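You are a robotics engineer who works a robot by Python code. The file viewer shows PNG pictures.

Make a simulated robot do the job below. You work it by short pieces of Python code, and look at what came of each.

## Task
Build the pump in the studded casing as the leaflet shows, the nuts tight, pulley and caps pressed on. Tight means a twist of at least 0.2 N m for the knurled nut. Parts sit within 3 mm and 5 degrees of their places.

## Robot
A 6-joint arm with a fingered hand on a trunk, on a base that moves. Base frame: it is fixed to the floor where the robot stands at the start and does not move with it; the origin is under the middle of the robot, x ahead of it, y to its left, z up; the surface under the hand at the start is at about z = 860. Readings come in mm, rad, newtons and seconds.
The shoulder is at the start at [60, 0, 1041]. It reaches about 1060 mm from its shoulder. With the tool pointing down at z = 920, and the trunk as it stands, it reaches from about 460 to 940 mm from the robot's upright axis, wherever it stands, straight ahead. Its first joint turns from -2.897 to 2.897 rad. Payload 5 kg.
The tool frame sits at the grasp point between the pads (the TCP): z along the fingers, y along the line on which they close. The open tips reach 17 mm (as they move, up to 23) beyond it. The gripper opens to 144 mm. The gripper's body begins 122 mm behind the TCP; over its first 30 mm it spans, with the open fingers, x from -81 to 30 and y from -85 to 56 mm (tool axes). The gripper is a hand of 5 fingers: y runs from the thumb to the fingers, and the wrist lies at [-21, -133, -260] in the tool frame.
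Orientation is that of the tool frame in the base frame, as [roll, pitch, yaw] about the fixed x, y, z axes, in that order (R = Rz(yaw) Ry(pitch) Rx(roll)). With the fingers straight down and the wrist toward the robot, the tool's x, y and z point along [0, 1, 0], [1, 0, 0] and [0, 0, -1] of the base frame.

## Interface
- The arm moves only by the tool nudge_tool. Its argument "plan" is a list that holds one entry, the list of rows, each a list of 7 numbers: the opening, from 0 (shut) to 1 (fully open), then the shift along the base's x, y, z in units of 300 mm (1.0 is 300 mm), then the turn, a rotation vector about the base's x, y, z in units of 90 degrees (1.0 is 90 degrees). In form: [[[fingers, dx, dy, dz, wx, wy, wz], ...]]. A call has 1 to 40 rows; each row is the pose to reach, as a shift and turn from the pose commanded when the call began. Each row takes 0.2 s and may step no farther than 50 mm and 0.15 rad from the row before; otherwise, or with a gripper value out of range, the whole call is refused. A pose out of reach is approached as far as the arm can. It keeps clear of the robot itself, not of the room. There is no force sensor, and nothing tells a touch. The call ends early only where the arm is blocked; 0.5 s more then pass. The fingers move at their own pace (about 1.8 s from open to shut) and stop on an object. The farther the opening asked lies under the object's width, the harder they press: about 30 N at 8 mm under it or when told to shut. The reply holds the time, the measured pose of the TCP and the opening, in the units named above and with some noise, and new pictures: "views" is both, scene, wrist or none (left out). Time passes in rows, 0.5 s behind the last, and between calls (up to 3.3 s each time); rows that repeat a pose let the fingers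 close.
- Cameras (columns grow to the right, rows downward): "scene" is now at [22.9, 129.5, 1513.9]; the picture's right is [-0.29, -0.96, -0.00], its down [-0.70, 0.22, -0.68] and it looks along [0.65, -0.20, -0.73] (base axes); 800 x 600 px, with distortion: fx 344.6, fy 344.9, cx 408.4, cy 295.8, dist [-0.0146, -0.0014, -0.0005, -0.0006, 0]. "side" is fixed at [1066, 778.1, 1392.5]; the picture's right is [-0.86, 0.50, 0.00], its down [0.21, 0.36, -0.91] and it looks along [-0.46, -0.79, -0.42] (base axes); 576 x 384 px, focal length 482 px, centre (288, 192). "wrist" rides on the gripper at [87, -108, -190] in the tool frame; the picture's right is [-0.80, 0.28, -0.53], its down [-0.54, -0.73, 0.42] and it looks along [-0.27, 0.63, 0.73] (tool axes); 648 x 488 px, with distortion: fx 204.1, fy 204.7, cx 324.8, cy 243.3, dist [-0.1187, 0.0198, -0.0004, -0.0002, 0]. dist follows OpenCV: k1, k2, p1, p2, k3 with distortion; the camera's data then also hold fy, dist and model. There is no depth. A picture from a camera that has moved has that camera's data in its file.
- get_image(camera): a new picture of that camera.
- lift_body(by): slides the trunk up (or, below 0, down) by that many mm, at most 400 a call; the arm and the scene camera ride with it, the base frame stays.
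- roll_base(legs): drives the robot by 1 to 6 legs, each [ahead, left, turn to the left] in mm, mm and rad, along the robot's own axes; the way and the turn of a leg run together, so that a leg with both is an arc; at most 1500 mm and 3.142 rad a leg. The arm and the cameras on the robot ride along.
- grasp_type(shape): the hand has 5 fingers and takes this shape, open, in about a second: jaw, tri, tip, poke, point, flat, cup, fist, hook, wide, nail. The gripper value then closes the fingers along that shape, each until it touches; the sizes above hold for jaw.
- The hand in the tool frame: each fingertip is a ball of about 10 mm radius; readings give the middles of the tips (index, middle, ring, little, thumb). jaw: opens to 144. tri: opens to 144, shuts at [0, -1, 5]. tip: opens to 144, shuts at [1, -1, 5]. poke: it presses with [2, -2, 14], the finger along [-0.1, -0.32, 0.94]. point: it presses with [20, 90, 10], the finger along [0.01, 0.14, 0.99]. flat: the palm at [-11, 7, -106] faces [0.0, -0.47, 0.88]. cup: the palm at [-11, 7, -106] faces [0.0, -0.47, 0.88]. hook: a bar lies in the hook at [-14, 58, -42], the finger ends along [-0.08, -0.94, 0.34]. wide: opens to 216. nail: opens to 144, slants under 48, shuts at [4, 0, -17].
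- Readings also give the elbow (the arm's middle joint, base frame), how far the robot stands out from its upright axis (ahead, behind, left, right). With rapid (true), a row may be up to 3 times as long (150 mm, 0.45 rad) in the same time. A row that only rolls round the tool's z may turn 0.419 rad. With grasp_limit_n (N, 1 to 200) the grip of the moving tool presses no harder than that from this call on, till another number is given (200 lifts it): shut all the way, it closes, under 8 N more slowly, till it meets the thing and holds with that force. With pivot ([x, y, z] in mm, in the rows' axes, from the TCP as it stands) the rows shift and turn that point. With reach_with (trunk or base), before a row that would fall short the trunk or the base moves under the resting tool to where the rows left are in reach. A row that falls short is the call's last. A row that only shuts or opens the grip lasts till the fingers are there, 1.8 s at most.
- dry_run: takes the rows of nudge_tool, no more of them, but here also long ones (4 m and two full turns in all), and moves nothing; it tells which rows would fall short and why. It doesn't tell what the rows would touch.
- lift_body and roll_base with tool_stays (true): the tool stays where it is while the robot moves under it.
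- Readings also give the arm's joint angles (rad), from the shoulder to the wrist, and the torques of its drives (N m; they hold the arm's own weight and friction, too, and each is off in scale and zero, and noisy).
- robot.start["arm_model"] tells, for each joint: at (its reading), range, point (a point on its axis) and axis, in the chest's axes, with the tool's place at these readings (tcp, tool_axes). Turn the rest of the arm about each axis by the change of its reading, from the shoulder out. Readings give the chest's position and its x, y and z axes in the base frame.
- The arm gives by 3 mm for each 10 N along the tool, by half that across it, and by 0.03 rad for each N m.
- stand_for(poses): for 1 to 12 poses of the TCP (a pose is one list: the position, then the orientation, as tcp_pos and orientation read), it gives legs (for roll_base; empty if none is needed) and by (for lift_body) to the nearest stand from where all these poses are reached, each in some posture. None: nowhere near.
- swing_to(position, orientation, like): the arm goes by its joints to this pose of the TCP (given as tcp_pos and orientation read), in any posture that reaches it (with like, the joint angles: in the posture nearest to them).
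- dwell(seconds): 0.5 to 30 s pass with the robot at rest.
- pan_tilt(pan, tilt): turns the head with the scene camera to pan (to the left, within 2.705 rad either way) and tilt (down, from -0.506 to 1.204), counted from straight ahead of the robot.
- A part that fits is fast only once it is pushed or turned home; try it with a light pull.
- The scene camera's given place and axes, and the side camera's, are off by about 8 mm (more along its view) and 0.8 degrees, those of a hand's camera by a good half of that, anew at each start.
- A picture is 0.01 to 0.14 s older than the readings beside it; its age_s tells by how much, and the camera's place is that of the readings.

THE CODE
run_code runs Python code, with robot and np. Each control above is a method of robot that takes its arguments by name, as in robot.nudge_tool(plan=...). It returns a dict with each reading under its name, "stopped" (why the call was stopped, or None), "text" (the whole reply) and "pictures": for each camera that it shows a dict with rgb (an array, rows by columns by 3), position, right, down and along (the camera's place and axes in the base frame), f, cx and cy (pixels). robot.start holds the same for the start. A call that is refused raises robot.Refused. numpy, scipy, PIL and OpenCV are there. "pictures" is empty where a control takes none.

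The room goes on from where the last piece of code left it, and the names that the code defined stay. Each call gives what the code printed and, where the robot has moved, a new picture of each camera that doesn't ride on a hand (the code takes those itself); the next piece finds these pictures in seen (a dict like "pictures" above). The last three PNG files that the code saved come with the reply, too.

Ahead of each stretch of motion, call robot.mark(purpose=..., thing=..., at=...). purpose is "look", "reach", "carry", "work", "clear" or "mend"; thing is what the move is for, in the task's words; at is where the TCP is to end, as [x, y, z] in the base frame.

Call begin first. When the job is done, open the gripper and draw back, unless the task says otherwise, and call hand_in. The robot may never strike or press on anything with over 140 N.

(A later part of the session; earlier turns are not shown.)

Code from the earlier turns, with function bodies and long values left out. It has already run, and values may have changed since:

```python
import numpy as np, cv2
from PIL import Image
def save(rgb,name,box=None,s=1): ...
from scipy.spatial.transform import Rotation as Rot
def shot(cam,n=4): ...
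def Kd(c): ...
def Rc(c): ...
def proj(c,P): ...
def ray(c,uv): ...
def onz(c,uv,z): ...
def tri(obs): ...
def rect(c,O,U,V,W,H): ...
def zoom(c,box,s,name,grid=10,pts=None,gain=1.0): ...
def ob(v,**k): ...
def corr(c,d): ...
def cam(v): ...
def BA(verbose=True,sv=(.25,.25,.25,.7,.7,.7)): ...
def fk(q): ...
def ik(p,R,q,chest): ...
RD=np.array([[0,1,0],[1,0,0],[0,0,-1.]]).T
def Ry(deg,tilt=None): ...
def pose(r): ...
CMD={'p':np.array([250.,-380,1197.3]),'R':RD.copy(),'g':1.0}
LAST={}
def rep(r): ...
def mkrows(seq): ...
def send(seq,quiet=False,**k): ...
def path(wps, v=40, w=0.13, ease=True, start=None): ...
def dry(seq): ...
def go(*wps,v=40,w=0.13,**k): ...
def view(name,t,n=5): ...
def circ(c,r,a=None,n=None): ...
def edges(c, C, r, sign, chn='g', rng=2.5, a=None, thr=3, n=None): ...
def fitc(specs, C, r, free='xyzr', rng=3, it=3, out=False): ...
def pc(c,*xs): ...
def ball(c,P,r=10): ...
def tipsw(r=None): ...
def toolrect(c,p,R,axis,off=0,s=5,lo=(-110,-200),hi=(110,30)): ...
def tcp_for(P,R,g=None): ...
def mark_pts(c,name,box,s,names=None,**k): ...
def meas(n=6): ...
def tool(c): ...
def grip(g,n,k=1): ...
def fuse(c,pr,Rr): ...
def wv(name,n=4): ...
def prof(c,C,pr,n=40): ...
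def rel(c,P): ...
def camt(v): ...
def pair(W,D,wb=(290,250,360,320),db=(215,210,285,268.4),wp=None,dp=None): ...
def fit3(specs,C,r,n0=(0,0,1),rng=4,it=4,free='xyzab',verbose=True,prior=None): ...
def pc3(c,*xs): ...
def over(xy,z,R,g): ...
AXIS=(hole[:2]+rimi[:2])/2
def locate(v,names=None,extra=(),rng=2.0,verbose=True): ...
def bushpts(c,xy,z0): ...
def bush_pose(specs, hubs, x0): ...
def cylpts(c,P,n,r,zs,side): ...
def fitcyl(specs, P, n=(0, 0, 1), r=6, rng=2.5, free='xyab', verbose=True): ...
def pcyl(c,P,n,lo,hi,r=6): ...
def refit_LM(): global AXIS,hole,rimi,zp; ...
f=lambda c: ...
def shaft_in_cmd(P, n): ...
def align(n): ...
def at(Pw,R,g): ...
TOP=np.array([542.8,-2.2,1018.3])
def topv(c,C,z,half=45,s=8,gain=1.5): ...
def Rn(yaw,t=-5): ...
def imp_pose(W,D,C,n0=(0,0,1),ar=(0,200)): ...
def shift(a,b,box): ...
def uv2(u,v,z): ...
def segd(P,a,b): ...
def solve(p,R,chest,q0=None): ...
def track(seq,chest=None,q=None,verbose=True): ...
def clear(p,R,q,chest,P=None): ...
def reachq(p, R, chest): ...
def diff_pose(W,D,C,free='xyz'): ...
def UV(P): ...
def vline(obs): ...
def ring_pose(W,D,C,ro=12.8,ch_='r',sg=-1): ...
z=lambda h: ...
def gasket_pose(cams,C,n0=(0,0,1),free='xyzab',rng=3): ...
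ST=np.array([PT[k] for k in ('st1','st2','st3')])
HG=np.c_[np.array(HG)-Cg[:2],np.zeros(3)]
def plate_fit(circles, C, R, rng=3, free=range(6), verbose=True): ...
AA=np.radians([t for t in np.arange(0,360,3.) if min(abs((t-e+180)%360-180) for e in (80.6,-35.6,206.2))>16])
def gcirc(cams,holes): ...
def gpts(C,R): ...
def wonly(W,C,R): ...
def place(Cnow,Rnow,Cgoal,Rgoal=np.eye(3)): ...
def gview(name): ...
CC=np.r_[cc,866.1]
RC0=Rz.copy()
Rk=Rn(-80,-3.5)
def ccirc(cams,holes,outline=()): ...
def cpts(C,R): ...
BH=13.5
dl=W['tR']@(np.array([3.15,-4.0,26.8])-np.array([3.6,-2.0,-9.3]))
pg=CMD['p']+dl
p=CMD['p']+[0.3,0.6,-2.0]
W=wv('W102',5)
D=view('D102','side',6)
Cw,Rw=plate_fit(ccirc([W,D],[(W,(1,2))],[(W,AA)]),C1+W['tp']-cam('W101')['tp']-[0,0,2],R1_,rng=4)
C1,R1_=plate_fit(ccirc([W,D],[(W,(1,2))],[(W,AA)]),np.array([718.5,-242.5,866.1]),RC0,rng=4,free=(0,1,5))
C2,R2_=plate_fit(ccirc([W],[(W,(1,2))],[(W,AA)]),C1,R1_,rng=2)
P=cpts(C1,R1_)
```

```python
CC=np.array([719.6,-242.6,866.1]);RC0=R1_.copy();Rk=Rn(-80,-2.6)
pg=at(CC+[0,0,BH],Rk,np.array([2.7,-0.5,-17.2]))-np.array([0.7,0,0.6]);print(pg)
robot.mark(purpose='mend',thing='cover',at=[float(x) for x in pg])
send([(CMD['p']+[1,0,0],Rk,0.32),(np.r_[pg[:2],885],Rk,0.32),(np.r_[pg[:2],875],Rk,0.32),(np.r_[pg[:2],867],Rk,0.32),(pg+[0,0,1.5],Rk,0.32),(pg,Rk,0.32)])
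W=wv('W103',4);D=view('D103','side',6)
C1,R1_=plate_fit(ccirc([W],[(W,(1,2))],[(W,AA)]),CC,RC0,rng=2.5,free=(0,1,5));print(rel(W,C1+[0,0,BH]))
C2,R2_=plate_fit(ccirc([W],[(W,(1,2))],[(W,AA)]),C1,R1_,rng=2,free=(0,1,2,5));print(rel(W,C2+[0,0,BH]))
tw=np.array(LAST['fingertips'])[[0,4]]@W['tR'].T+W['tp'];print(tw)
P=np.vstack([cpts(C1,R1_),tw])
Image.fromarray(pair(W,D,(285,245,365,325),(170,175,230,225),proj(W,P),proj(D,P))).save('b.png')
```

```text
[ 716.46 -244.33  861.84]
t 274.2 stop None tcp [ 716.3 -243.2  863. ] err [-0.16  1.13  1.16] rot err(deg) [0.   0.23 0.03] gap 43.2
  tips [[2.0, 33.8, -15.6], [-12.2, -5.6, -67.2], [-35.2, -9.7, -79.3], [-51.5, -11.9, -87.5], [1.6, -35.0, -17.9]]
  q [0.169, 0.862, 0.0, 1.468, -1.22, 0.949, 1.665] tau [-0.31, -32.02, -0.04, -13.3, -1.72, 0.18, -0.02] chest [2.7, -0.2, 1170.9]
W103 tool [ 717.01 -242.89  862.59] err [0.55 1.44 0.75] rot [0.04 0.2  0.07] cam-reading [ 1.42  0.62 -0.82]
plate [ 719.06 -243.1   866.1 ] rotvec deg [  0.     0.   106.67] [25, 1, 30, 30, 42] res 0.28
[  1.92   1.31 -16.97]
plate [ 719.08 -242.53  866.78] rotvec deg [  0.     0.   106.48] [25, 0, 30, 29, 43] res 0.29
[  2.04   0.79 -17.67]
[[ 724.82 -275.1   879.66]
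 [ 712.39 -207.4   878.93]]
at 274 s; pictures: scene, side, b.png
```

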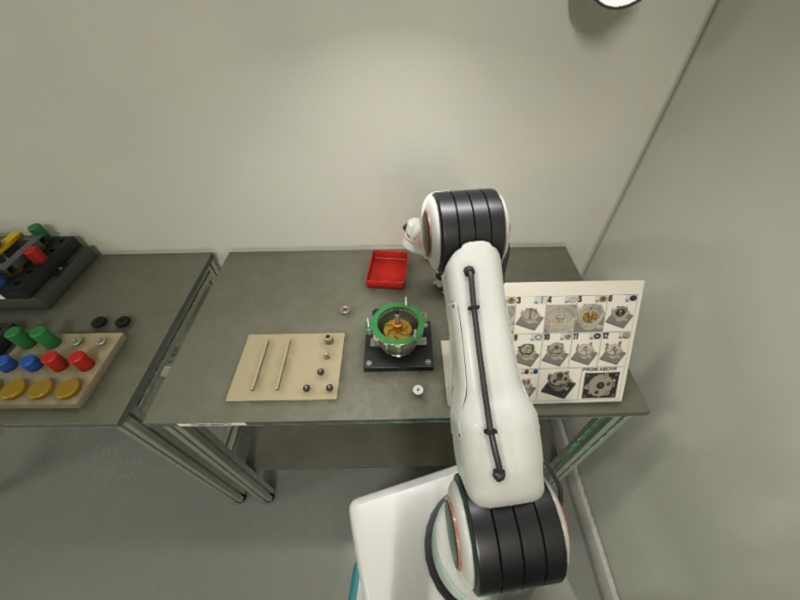

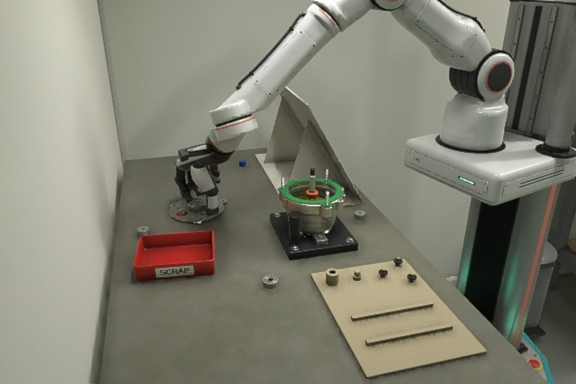

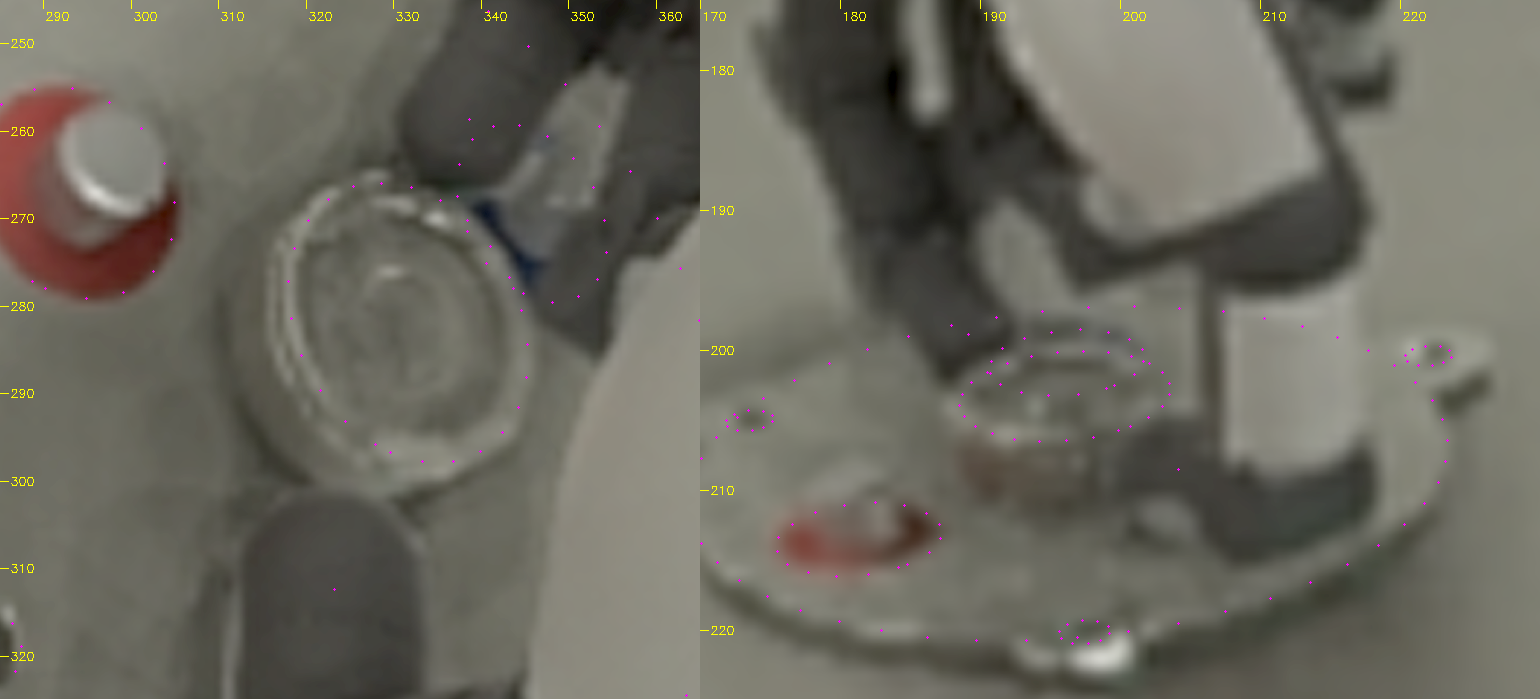

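```python
p=CMD['p']+Rk@np.array([0,1.6,0])+[0,0,-2.0]
send([(p,Rk,0.32)]*1+[(p,Rk,0)]*6,grasp_limit_n=25)
W=wv('W104',4);D=view('D104','side',6)
C1,R1_=plate_fit(ccirc([W],[(W,(1,2))],[(W,AA)]),CC,RC0,rng=2.5,free=(0,1,5));print(rel(W,C1+[0,0,BH]))
tw=np.array(LAST['fingertips'])[[0,4]]@W['tR'].T+W['tp'];print(tw)
P=np.vstack([cpts(C1,R1_),tw])
Image.fromarray(pair(W,D,(285,245,365,325),(170,175,230,225),proj(W,P),proj(D,P))).save('c.png')
```

```text
t 276.4 stop None tcp [ 717.1 -244.2  863. ] err [0.36 1.7  3.09] rot err(deg) [0.22 0.33 0.08] gap 32.1
  tips [[3.1, 24.4, -16.8], [-11.9, -3.7, -83.0], [-35.4, -7.9, -92.2], [-51.7, -7.5, -99.9], [2.8, -27.4, -18.2]]
  q [0.175, 0.866, 0.0, 1.463, -1.216, 0.949, 1.66] tau [0.46, -31.0, 0.19, -12.88, -1.69, 0.24, -0.07] chest [2.5, -0.1, 1170.9]
W104 tool [ 716.92 -244.42  862.28] err [0.18 1.48 2.37] rot [0.2  0.33 0.05] cam-reading [-0.36 -0.45 -1.44]
plate [ 718.72 -243.41  866.1 ] rotvec deg [  0.     0.   106.72] [25, 8, 30, 30, 43] res 0.38
[  1.86   0.02 -17.34]
[[ 724.2  -267.2   880.05]
 [ 714.86 -216.23  879.33]]
at 276 s; pictures: scene, side, c.png
```

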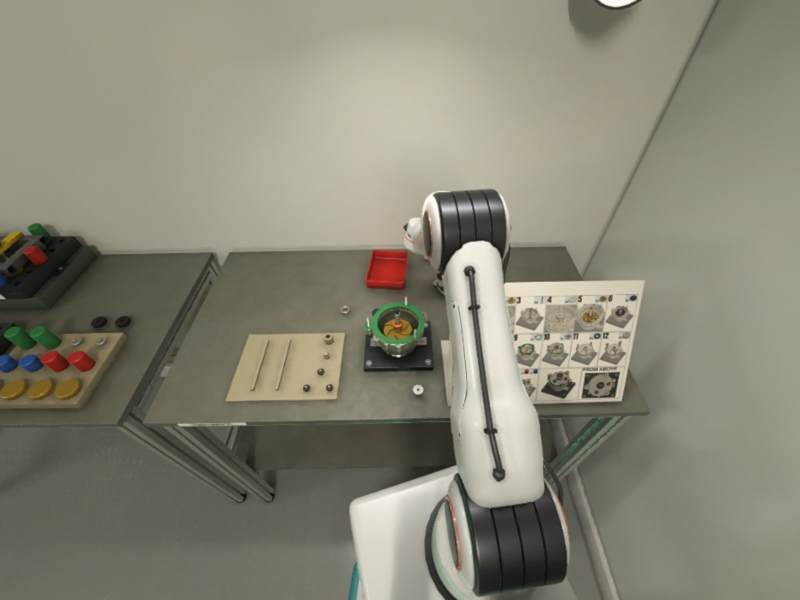

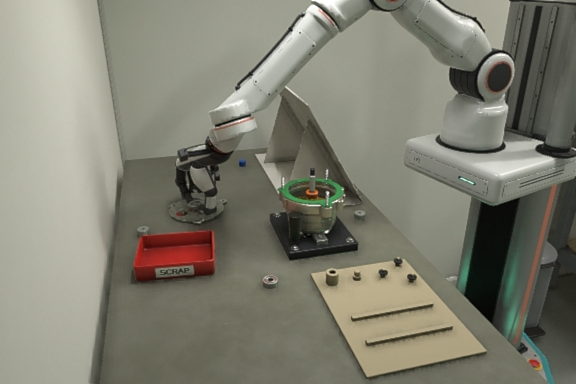

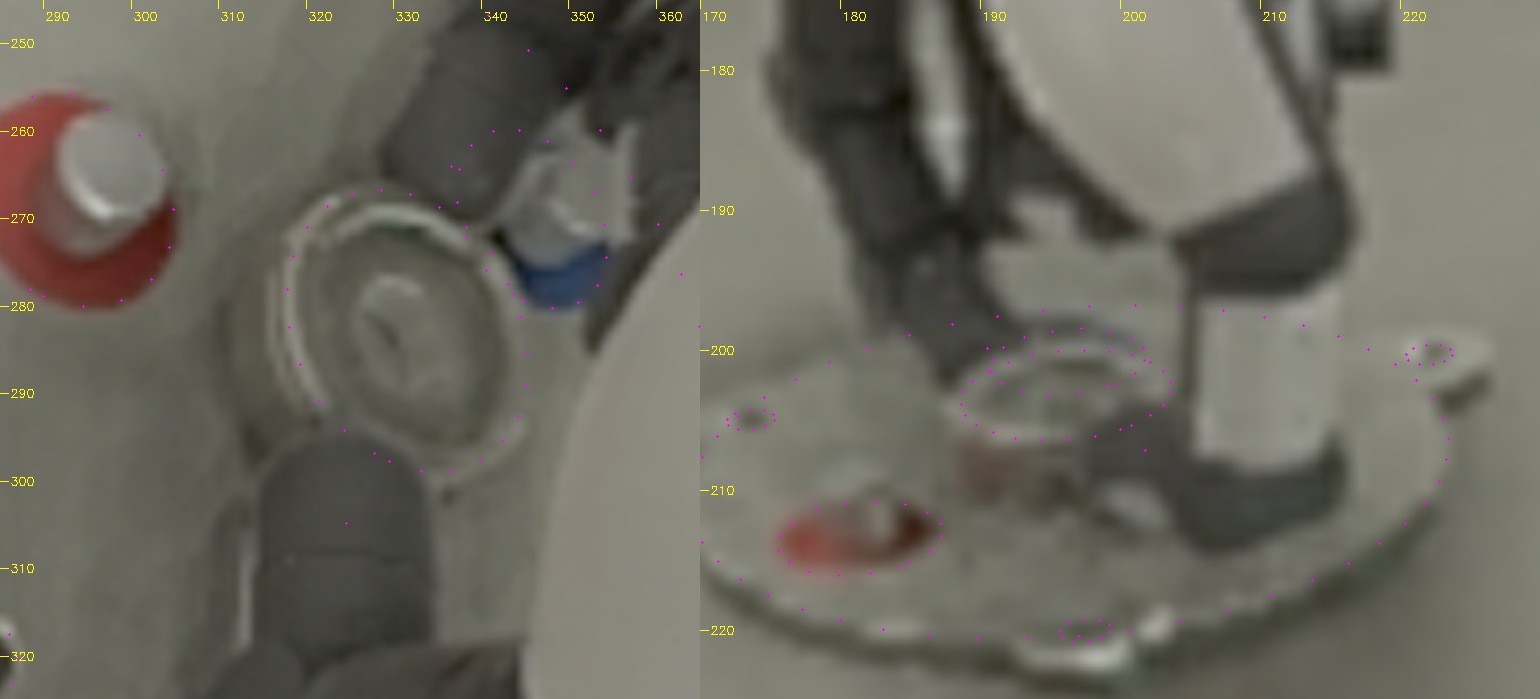

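```python
robot.mark(purpose='carry',thing='cover',at=[543.,-2.,980.])
send([(p+[0,0,z],Rk,0) for z in (3,6,9.5,14,19,24)],grasp_limit_n=25)
W=wv('W105',5);D=view('D105','side',6)
Cw,Rw=plate_fit(ccirc([W,D],[(W,(1,2))],[(W,AA)]),C1+W['tp']-cam('W104')['tp']-[0,0,1],R1_,rng=4);print(rel(W,Cw+BH*Rw[:,2]),np.degrees(Rw[:2,2]))
P=cpts(Cw,Rw)
Image.fromarray(pair(W,D,(255,215,385,345),(160,165,240,231.7),proj(W,P),proj(D,P))).save('a.png')
```

```text
t 277.9 stop None tcp [ 717.4 -246.6  885.3] err [ 0.66 -0.7   1.39] rot err(deg) [0.04 0.36 0.2 ] gap 31.1
  tips [[3.1, 24.4, -16.8], [-12.4, -2.8, -84.2], [-35.2, -6.8, -93.1], [-51.7, -7.5, -99.9], [2.8, -27.4, -18.2]]
  q [0.173, 0.826, 0.0, 1.471, -1.203, 0.97, 1.618] tau [-0.07, -33.07, 0.18, -15.36, -2.04, 0.22, -0.01] chest [2.8, -0.3, 1170.8]
W105 tool [ 718.02 -245.9   884.61] err [ 1.28 -0.    0.7 ] rot [-0.01  0.31  0.19] cam-reading [ 1.25  1.39 -1.38]
plate [ 721.02 -244.38  887.12] rotvec deg [ -5.84  -1.86 109.89] [24, 9, 24, 0, 24, 30, 44] res 0.28
[  2.04  -0.82 -16.01] [-4.98  1.56]
at 278 s; pictures: scene, side, a.png
```

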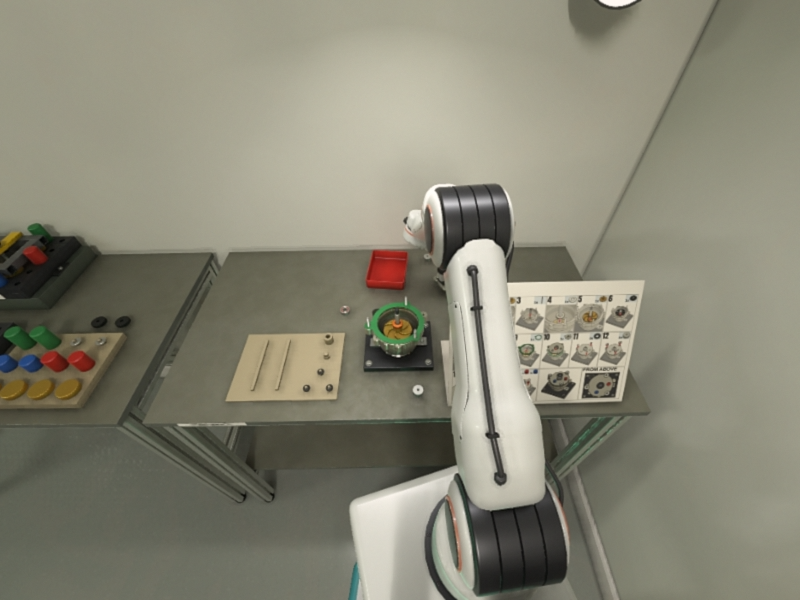

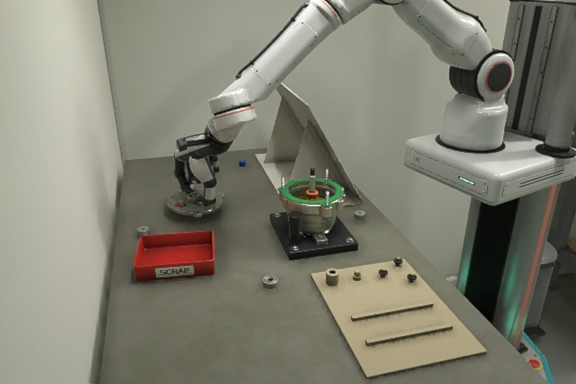

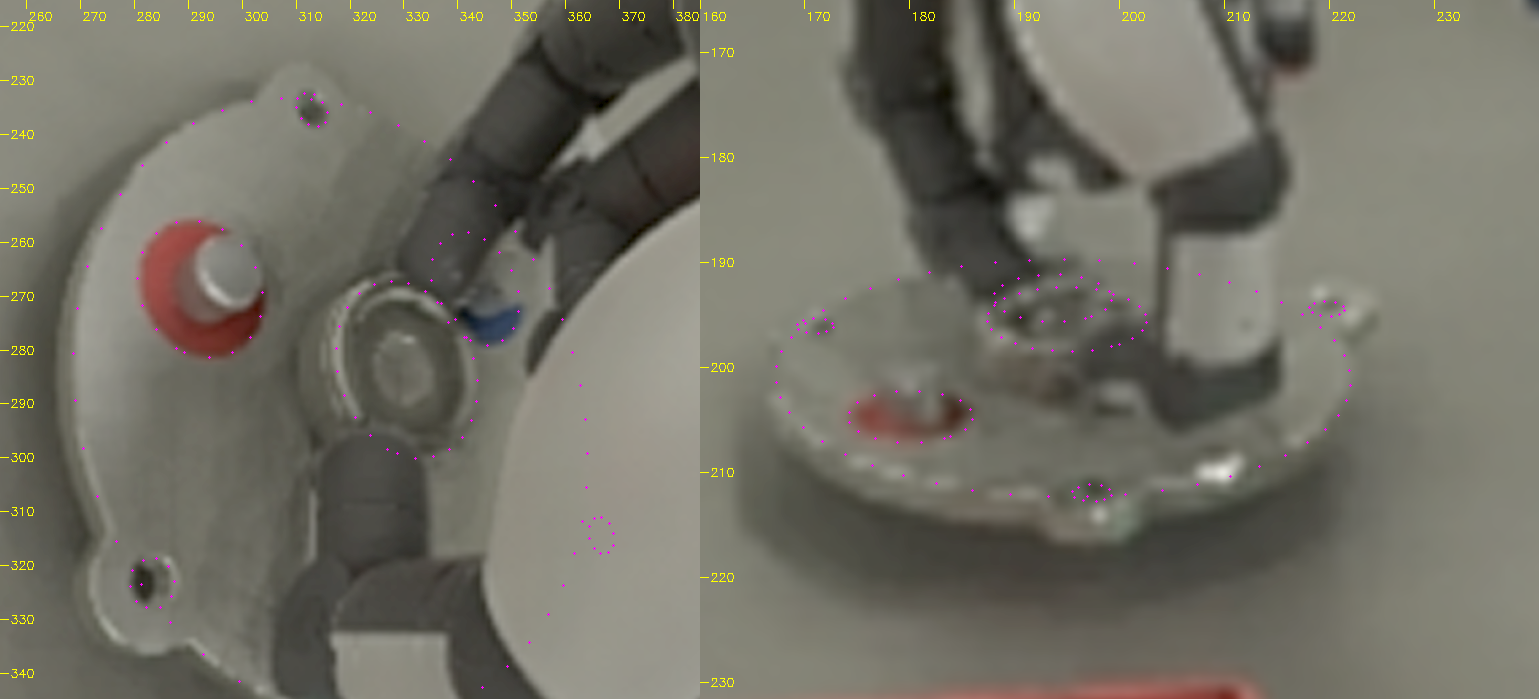

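```python
Cw,Rw=plate_fit(ccirc([W,D],[(W,(1,2))],[(W,AA)]),Cw,Rw,rng=2)
gI=rel(W,Cw);RI=W['tR'].T@Rw;print(gI)
Rlev=align(Rw[:,2])@CMD['R']
Zr=lambda d:Rot.from_euler('z',d,degrees=True).as_matrix()
p=CMD['p']
go(((p[0]-4,p[1]+12,905),Zr(-6)@Rlev,0),((p[0]-12,p[1]+45,925),Zr(-18)@Rlev,0),v=16,w=0.09,grasp_limit_n=25)
W=wv('W106',5);D=view('D106','side',6)
Cw,Rw=plate_fit(ccirc([W,D],[(W,(1,2))],[(W,AA)]),W['tp']+W['tR']@gI,W['tR']@RI,rng=3);print(rel(W,Cw),rel(W,Cw+BH*Rw[:,2]),'tilt',np.degrees(Rw[:2,2]),'turn in hand',np.degrees(Rot.from_matrix(W['tR'].T@Rw@RI.T).as_rotvec()))
P=cpts(Cw,Rw)
Image.fromarray(pair(W,D,(255,215,385,345),(165,155,245,221.7),proj(W,P),proj(D,P))).save('b.png')
```

```text
plate [ 721.04 -244.45  886.92] rotvec deg [ -6.06  -1.89 109.91] [24, 9, 24, 0, 24, 30, 43] res 0.26
[ 3.21 -0.79 -2.37]
t 279.8 stop None tcp [ 705.1 -200.3  925.2] err [0.36 0.6  0.2 ] rot err(deg) [-0.14  0.33 -0.05] gap 30.8
  tips [[3.1, 24.4, -16.8], [-12.4, -2.8, -84.2], [-36.6, -6.4, -93.3], [-52.5, -7.7, -99.9], [2.8, -27.4, -18.2]]
  q [0.101, 0.878, 0.0, 1.243, -1.114, 1.459, 1.47] tau [-0.27, -35.2, -0.05, -15.48, -2.37, 0.16, 0.02] chest [3.0, -0.1, 1170.8]
W106 tool [ 705.89 -200.36  924.82] err [ 1.15  0.55 -0.18] rot [-0.17  0.3  -0.1 ] cam-reading [ 1.58 -0.11 -0.76]
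plate [ 710.6  -199.6   928.78] rotvec deg [-0.74 -1.46 91.5 ] [23, 8, 10, 0, 13, 26, 42] res 0.31
[ 4.2  -1.38 -4.35] [  2.7   -1.16 -17.76] tilt [-1.39 -0.47] turn in hand [0.95 1.29 0.11]
at 280 s; pictures: scene, side, b.png
```

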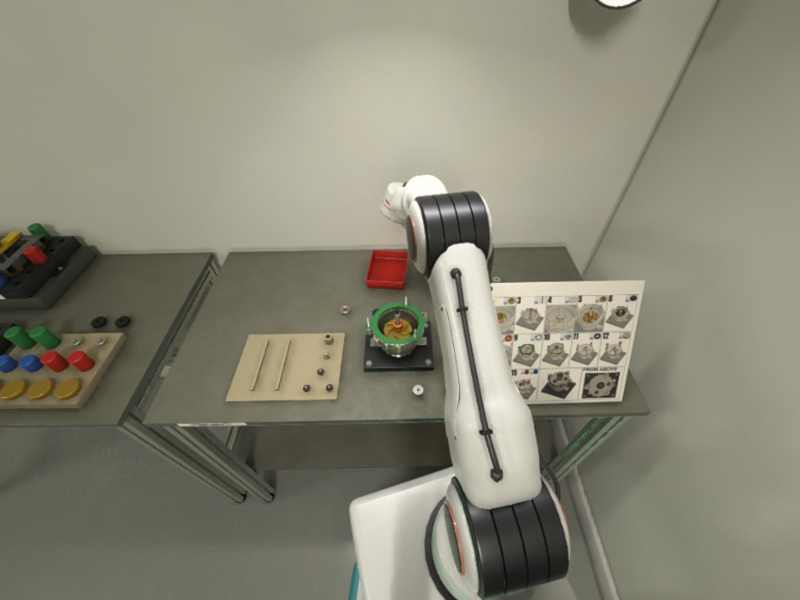

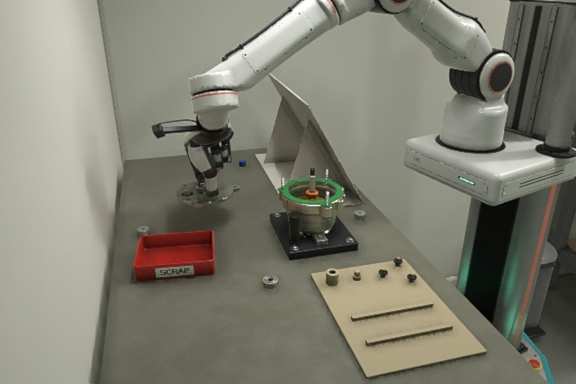

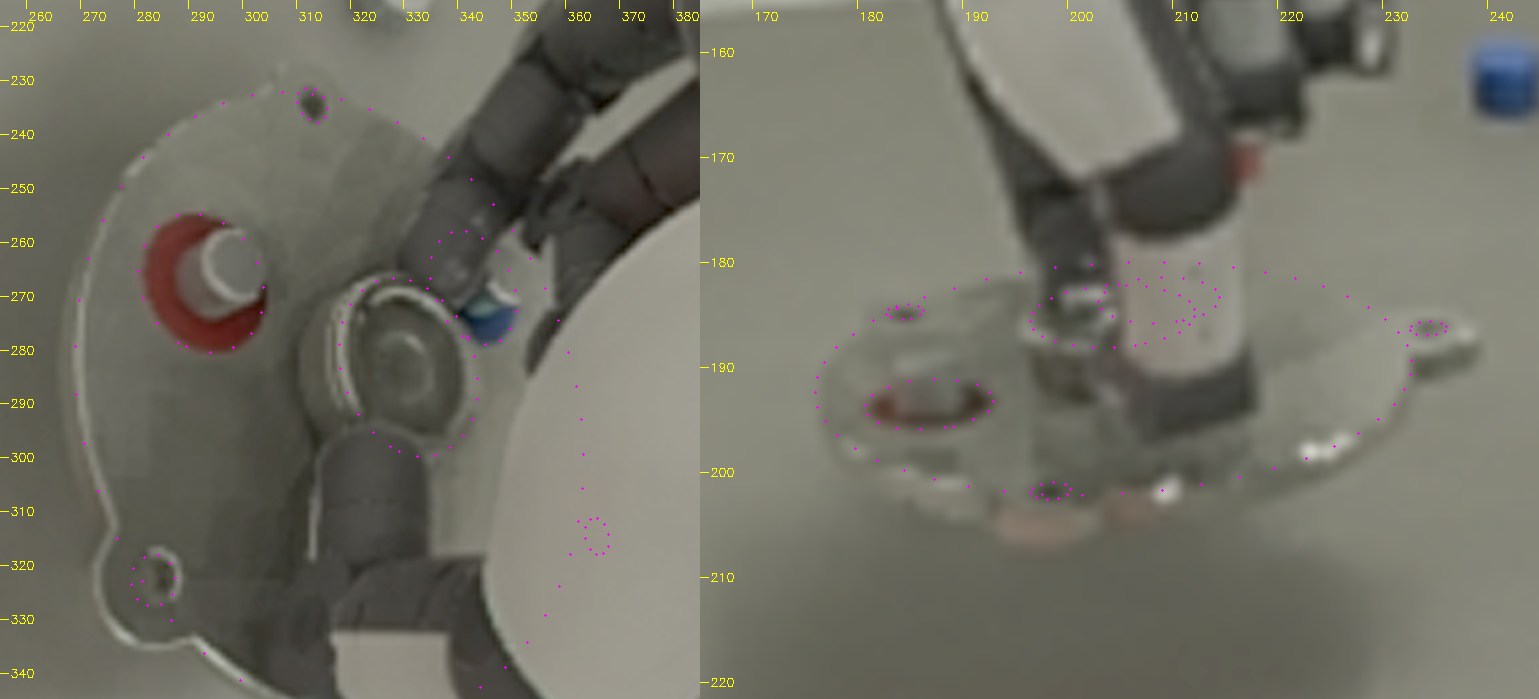

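```python
gI=np.array([3.7,-1.1,-3.2]);RI=W['tR'].T@Rw
Rt=RI.T;CT_=np.r_[AXIS+[0.2,-0.2],1033.];pT=at(CT_,Rt,gI);print(pT,np.degrees(Rot.from_matrix(Rt@RD.T).as_rotvec()))
Rcur=CMD['R']
seq=path([((680,-130,995),Zr(58)@Rt,0),((615,-45,1042),Zr(22)@Rt,0),((565,-10,1043),Zr(4)@Rt,0),(pT,Rt,0)],v=26,w=0.11)
track(seq+[(pT-[0,0,58],Rt,0)]);dry(seq)
robot.mark(purpose='carry',thing='cover',at=[float(x) for x in pT])
send(seq,grasp_limit_n=25)
W=wv('W107',5);D=view('D107','side',8);S=view('S107','scene',6);S=locate('S107',['wFL','wFR','nut1','bear'],rng=2.5)
Image.fromarray(cv2.resize(W['rgb'],None,fx=2,fy=2,interpolation=cv2.INTER_CUBIC)).save('a.png')
Cw,Rw=plate_fit(ccirc([W,D,S],[(W,(1,2))],[(W,AA)]),W['tp']+W['tR']@gI,W['tR']@RI,rng=3);print(rel(W,Cw),rel(W,Cw+BH*Rw[:,2]),'tilt',np.degrees(Rw[:2,2]),'turn in hand',np.degrees(Rot.from_matrix(W['tR'].T@Rw@RI.T).as_rotvec()))
P=np.vstack([cpts(Cw,Rw),ST,TOP])
Image.fromarray(pair(W,D,(255,215,385,345),(265,125,355,200),proj(W,P),proj(D,P))).save('b.png')
zoom(S,(355,270,440,350),10,'c.png',pts=proj(S,P),gain=1.4);None
```

```text
[ 542.45    2.28 1030.25] [  0.63  -9.6  170.21]
rows 19 worst clearance (56, 'hand', 12) max joint step 0.16 q end [ 0.05  0.67  0.    1.48 -0.51  2.01  2.51]
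every row is in reach
fingertips at the last pose, as now bent (base frame): [[517.0, 0.0, 1048.0], [548.0, 4.0, 1116.0], [555.0, 26.0, 1127.0], [559.0, 41.0, 1136.0], [569.0, -7.0, 1048.0]]
t 284.0 stop None tcp [ 542.3    2.9 1031.5] err [-0.15  0.62  1.25] rot err(deg) [ 0.13  0.2  -0.19] gap 30.7
  tips [[3.7, 25.0, -16.2], [-12.4, -2.8, -84.2], [-36.6, -6.4, -93.3], [-52.5, -7.7, -99.9], [2.8, -27.4, -18.2]]
  q [0.045, 0.604, 0.0, 1.436, -0.6, 2.187, 2.431] tau [-0.27, -28.32, 0.03, -13.64, 0.49, 2.35, 0.02] chest [2.5, 0.3, 1170.8]
W107 tool [ 543.02    2.78 1031.03] err [0.57 0.5  0.78] rot [ 0.13  0.24 -0.2 ] cam-reading [ 1.43 -0.24 -0.95]
S107 located by 4 d [ 0.14  0.01 -0.12  0.21  0.21  0.15] res 0.2
plate [ 542.7    -1.38 1034.61] rotvec deg [-0.94 -1.28  0.26] [26, 9, 0, 25, 19, 20, 9, 30, 46] res 0.11
[ 3.73 -0.31 -4.04] [  2.04   0.31 -17.42] tilt [-1.28  0.93] turn in hand [ 1.61  0.81 -0.63]
at 284 s; pictures: scene, side, a.png, b.png, c.png
```

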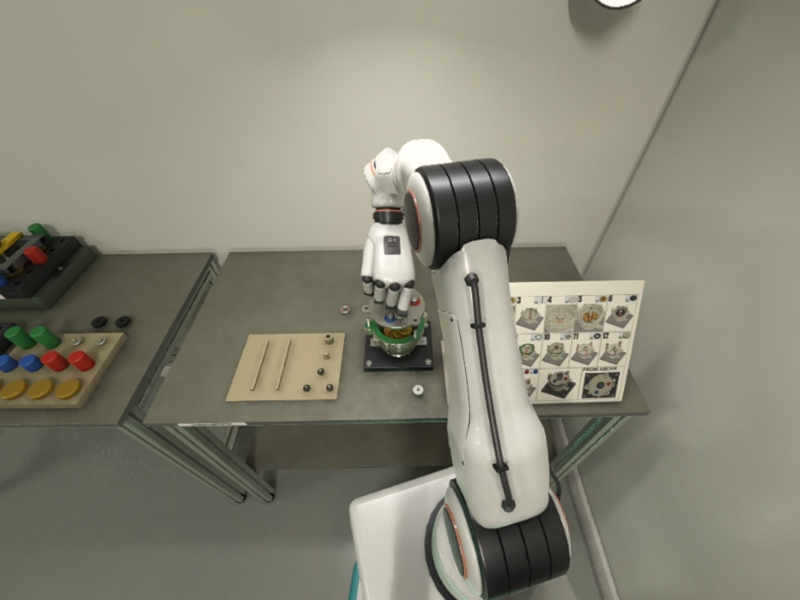

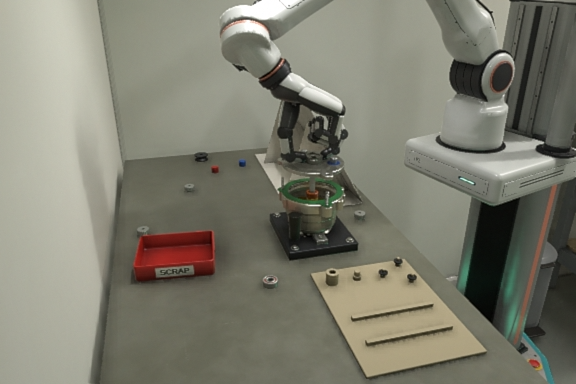

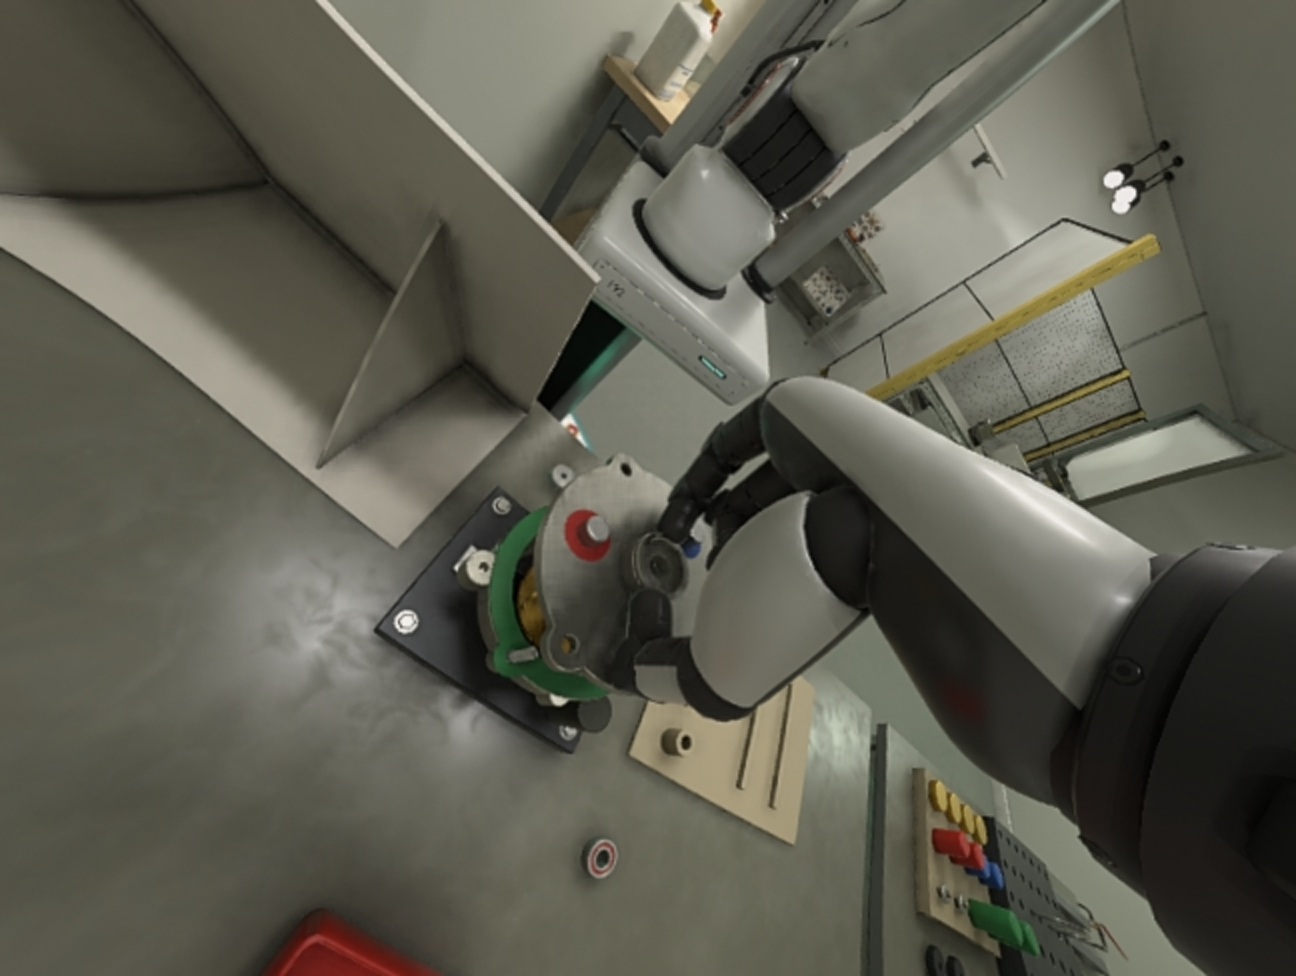

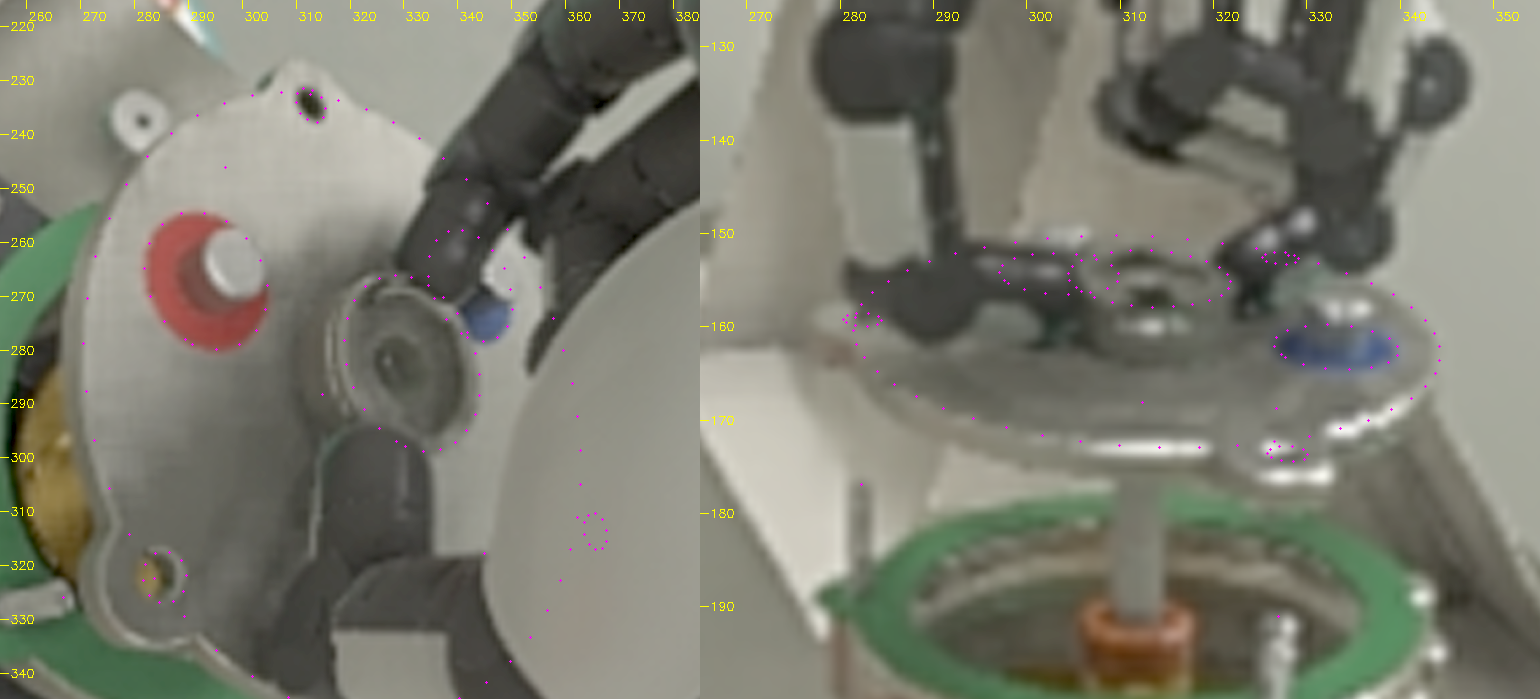

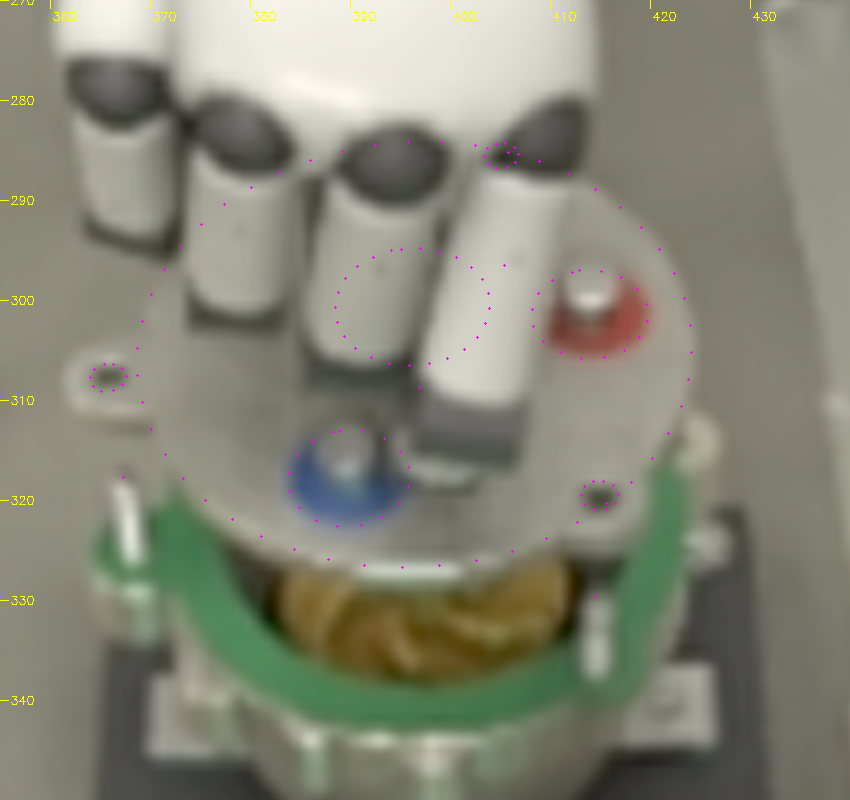

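```python
W=locate('W107',['wBL','nut1','bear'])
def cfit(C,R,rng=2.5):
    c,r=plate_fit(ccirc([W,D,S],[(W,(1,2)),(S,(0,2))],[(W,AA)]),C,R,rng=rng)
    print('  in tool',rel(W,c),'tilt',np.degrees(r[:2,2]),'\n  hole bottoms - stud tops',(c+(HG-[0,0,5.8])@r.T-ST).round(2).tolist());return c,r
Cw,Rw=cfit(Cw,Rw)
p1,R1=place(Cw,Rw,np.r_[AXIS+[0.2,0.1],1005.5])
go((p1+[0,0,20],R1,0),(p1,R1,0),v=6,grasp_limit_n=25)
W=wv('W108',5);W=locate('W108',['wBL','nut1','bear']);D=view('D108','side',8);S=view('S108','scene',8);S=locate('S108',['wFL','wFR','nut1','bear'],rng=2.5)
Cw,Rw=cfit(W['tp']+W['tR']@np.array([3.7,-0.3,-4]),np.eye(3))
def cview(name):
    P=np.vstack([cpts(Cw,Rw),ST])
    o=[]
    for c,i,h in ((W,1,14),(S,0,9),(S,2,9)):
        u=proj(c,ST[i]).round();o.append(zoom(c,(u[0]-h,u[1]-h,u[0]+h,u[1]+h),250/h,None,pts=proj(c,P),gain=1.3,grid=5)[:499,:499])
    i2=zoom(D,(268,150,353,205),1497/85,None,pts=proj(D,np.vstack([ST,Cw+HG@Rw.T])),gain=1.3)[:,:1496]
    Image.fromarray(np.vstack([np.hstack(o)[:,:1496],i2])).save(name)
cview('a.png')
```

```text
W107 located by 3 d [ 0.29 -0.2   0.54  0.17  0.17 -3.73] res 0.19 tool [ 542.51    3.15 1030.92] err [0.05 0.87 0.67]
plate [ 542.29   -1.02 1034.89] rotvec deg [-0.83 -1.5   0.35] [26, 9, 0, 25, 19, 20, 9, 30, 30, 30, 47] res 0.2
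  in tool [ 3.67 -0.4  -4.43] tilt [-1.5   0.82] 
  hole bottoms - stud tops [[-0.86, 0.59, 32.09], [-0.49, 0.78, 34.7], [-0.33, -0.32, 31.67]]
t 285.6 stop None tcp [ 543.     2.4 1000.8] err [-0.    0.64 -0.11] rot err(deg) [-0.04  0.15  0.05] gap 30.7
  tips [[3.7, 25.0, -16.2], [-12.4, -2.8, -84.2], [-36.6, -6.4, -93.3], [-52.5, -7.7, -99.9], [2.8, -27.4, -18.2]]
  q [0.054, 0.663, 0.0, 1.428, -0.572, 2.15, 2.442] tau [-0.48, -29.2, 0.22, -12.67, 0.67, 2.34, 0.09] chest [2.6, 0.3, 1170.8]
W108 tool [ 543.04    1.29 1001.34] err [ 0.04 -0.48  0.42] rot [-0.03  0.18  0.05] cam-reading [ 0.08 -2.23  1.08]
W108 located by 3 d [ 0.64  0.93  0.28 -0.12  0.22 -0.09] res 0.2 tool [ 543.54    2.33 1001.19] err [0.53 0.57 0.27]
S108 located by 4 d [ 0.12 -0.01 -0.24  0.19  0.13  0.09] res 0.21
plate [ 543.72   -2.13 1005.22] rotvec deg [-0.44  0.14  0.29] [25, 9, 0, 25, 18, 21, 10, 30, 30, 30, 49] res 0.2
  in tool [ 3.84 -0.74 -4.56] tilt [0.14 0.44] 
  hole bottoms - stud tops [[0.46, -0.49, 2.56], [0.76, -0.35, 3.29], [0.9, -1.33, 3.41]]
at 286 s; pictures: scene, side, a.png
```

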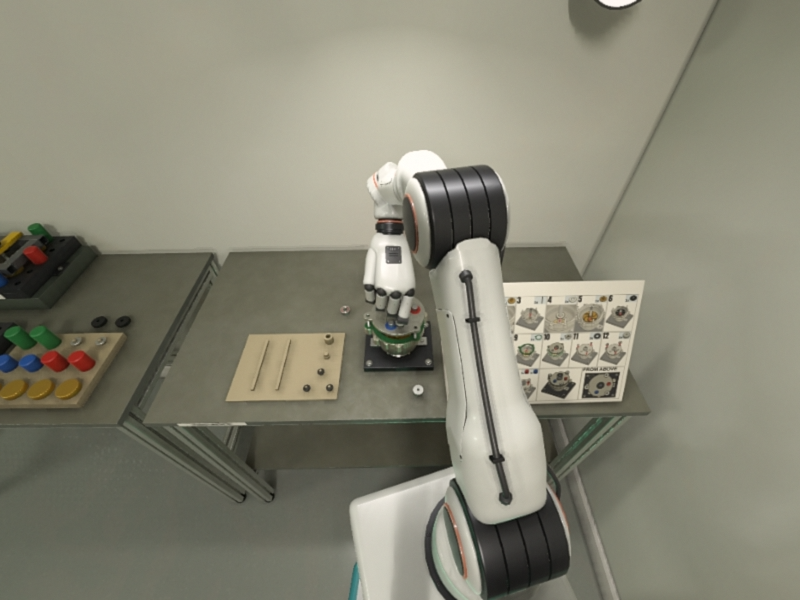

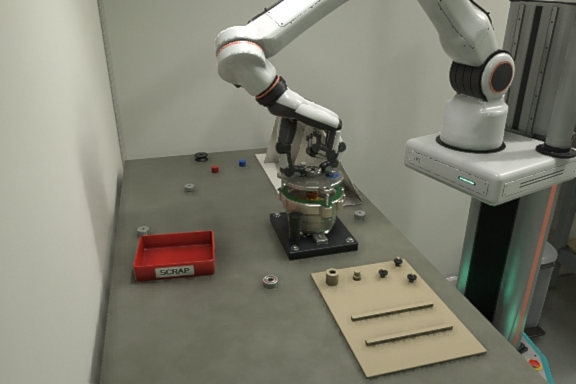

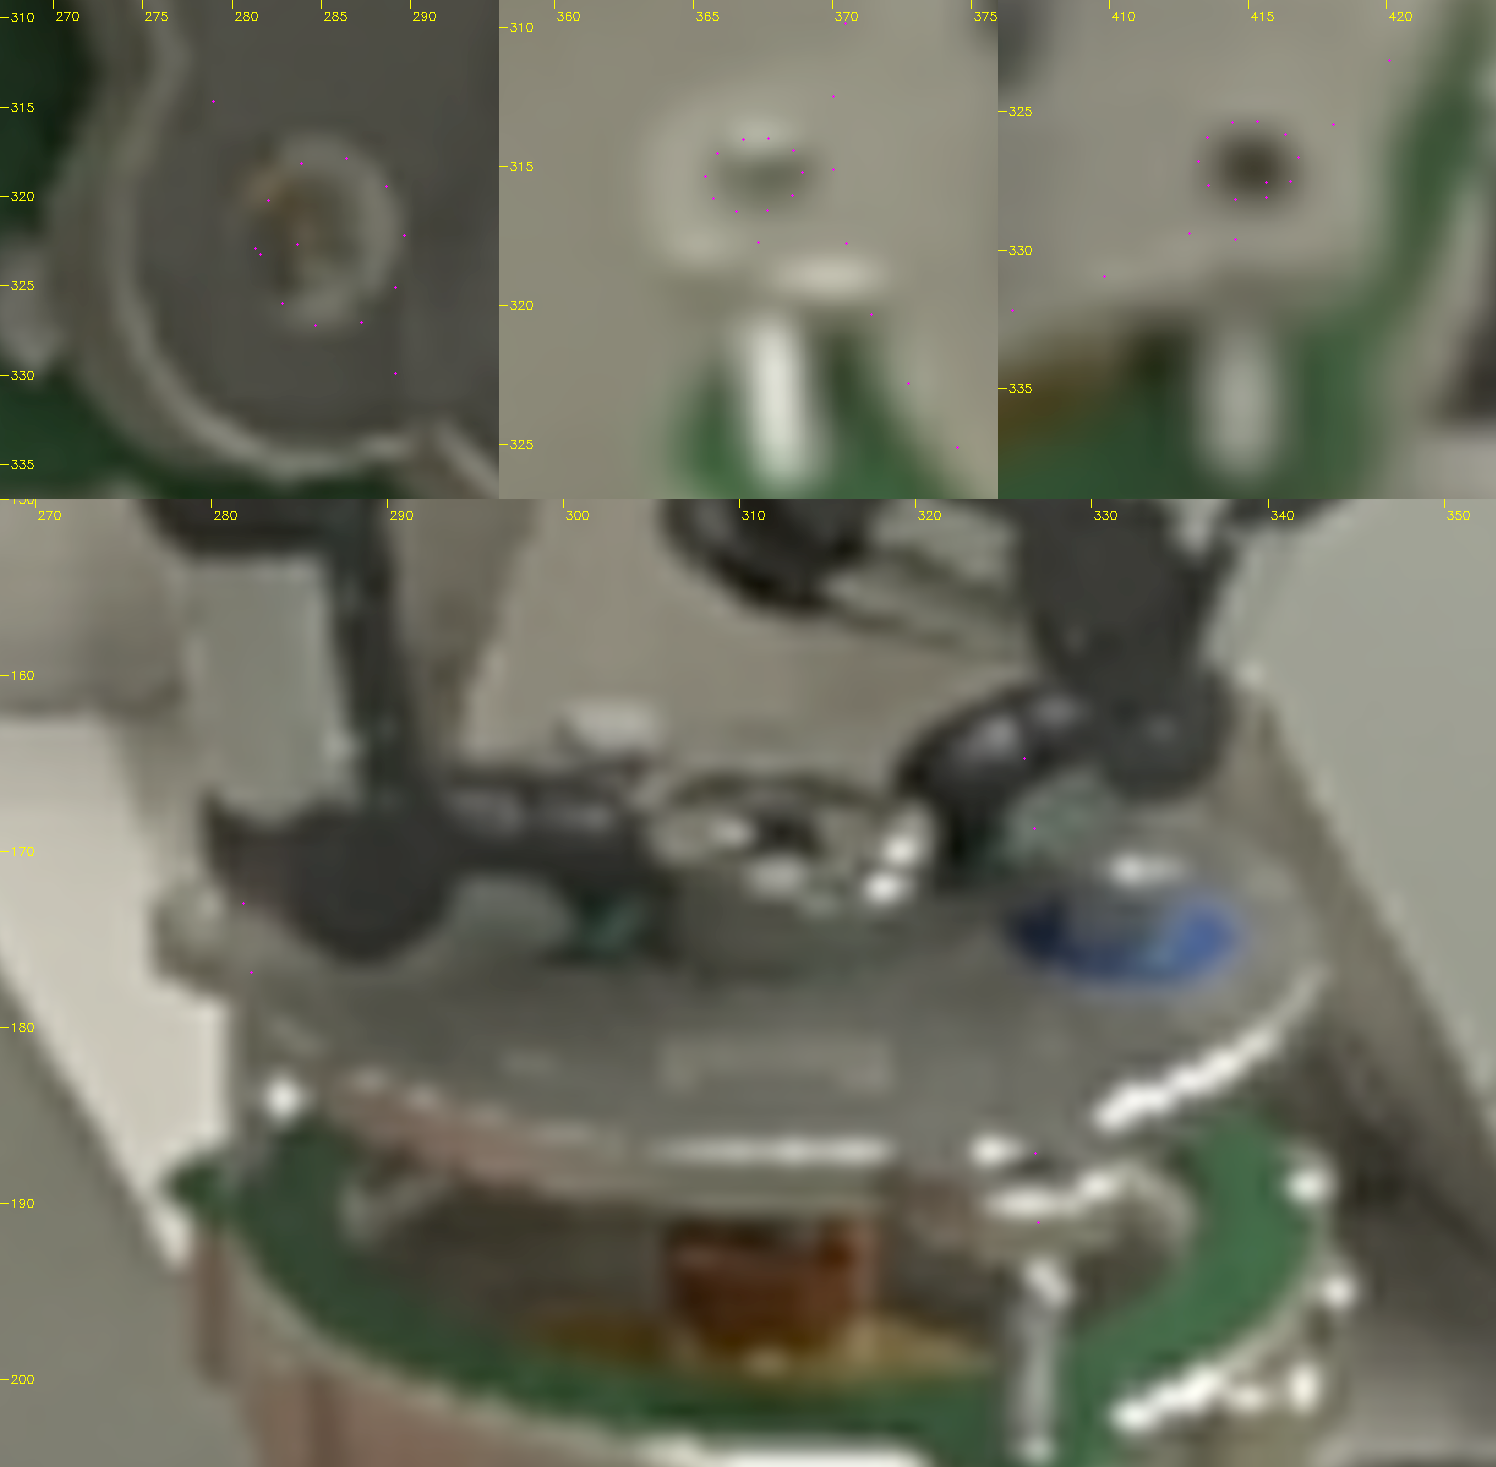

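```python
p1,R1=place(Cw,Rot.from_rotvec(np.radians([-0.4,0.1,0.4])).as_matrix(),Cw+[-0.7,0.7,0])
send([(p1+[0,0,-z],R1,0) for z in (1,2.5,4.5,7,10,13.5)],grasp_limit_n=25)
W=wv('W109',5);W=locate('W109',['wBL','nut1','bear']);D=view('D109','side',8);S=view('S109','scene',8);S=locate('S109',['wFL','wFR','nut1','bear'],rng=2.5)
Cw,Rw=plate_fit(ccirc([W,D,S],[],[(W,AA)]),W['tp']+W['tR']@np.array([3.8,-0.7,-4.5]),np.eye(3),rng=3);print(rel(W,Cw))
cview('b.png')
```

```text
t 287.1 stop None tcp [544.1   2.8 988.1] err [1.76 0.31 0.65] rot err(deg) [ 0.18  0.13 -0.13] gap 30.6
  tips [[3.7, 25.0, -16.2], [-12.4, -2.8, -84.2], [-36.6, -6.4, -93.3], [-52.5, -7.7, -99.9], [2.8, -27.4, -18.2]]
  q [0.058, 0.677, 0.0, 1.436, -0.541, 2.112, 2.459] tau [-0.21, -29.9, -0.11, -13.02, 0.73, 2.45, 0.01] chest [2.6, 0.3, 1170.8]
W109 tool [544.03   2.44 988.15] err [ 1.69 -0.05  0.71] rot [ 0.13  0.15 -0.1 ] cam-reading [-0.14 -0.71  0.1 ]
W109 located by 3 d [-0.01 -0.09  0.62  0.07  3.   -0.06] res 0.15 tool [543.6    2.69 987.78] err [1.25 0.2  0.33]
S109 located by 4 d [ 0.16 -0.01 -0.26  0.22  0.21  0.1 ] res 0.2
plate [543.67  -1.39 992.07] rotvec deg [0.38 0.28 0.13] [26, 9, 0, 25, 19, 22, 42] res 0.11
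[ 3.41 -0.6  -4.81]
at 287 s; pictures: scene, side, b.png
```

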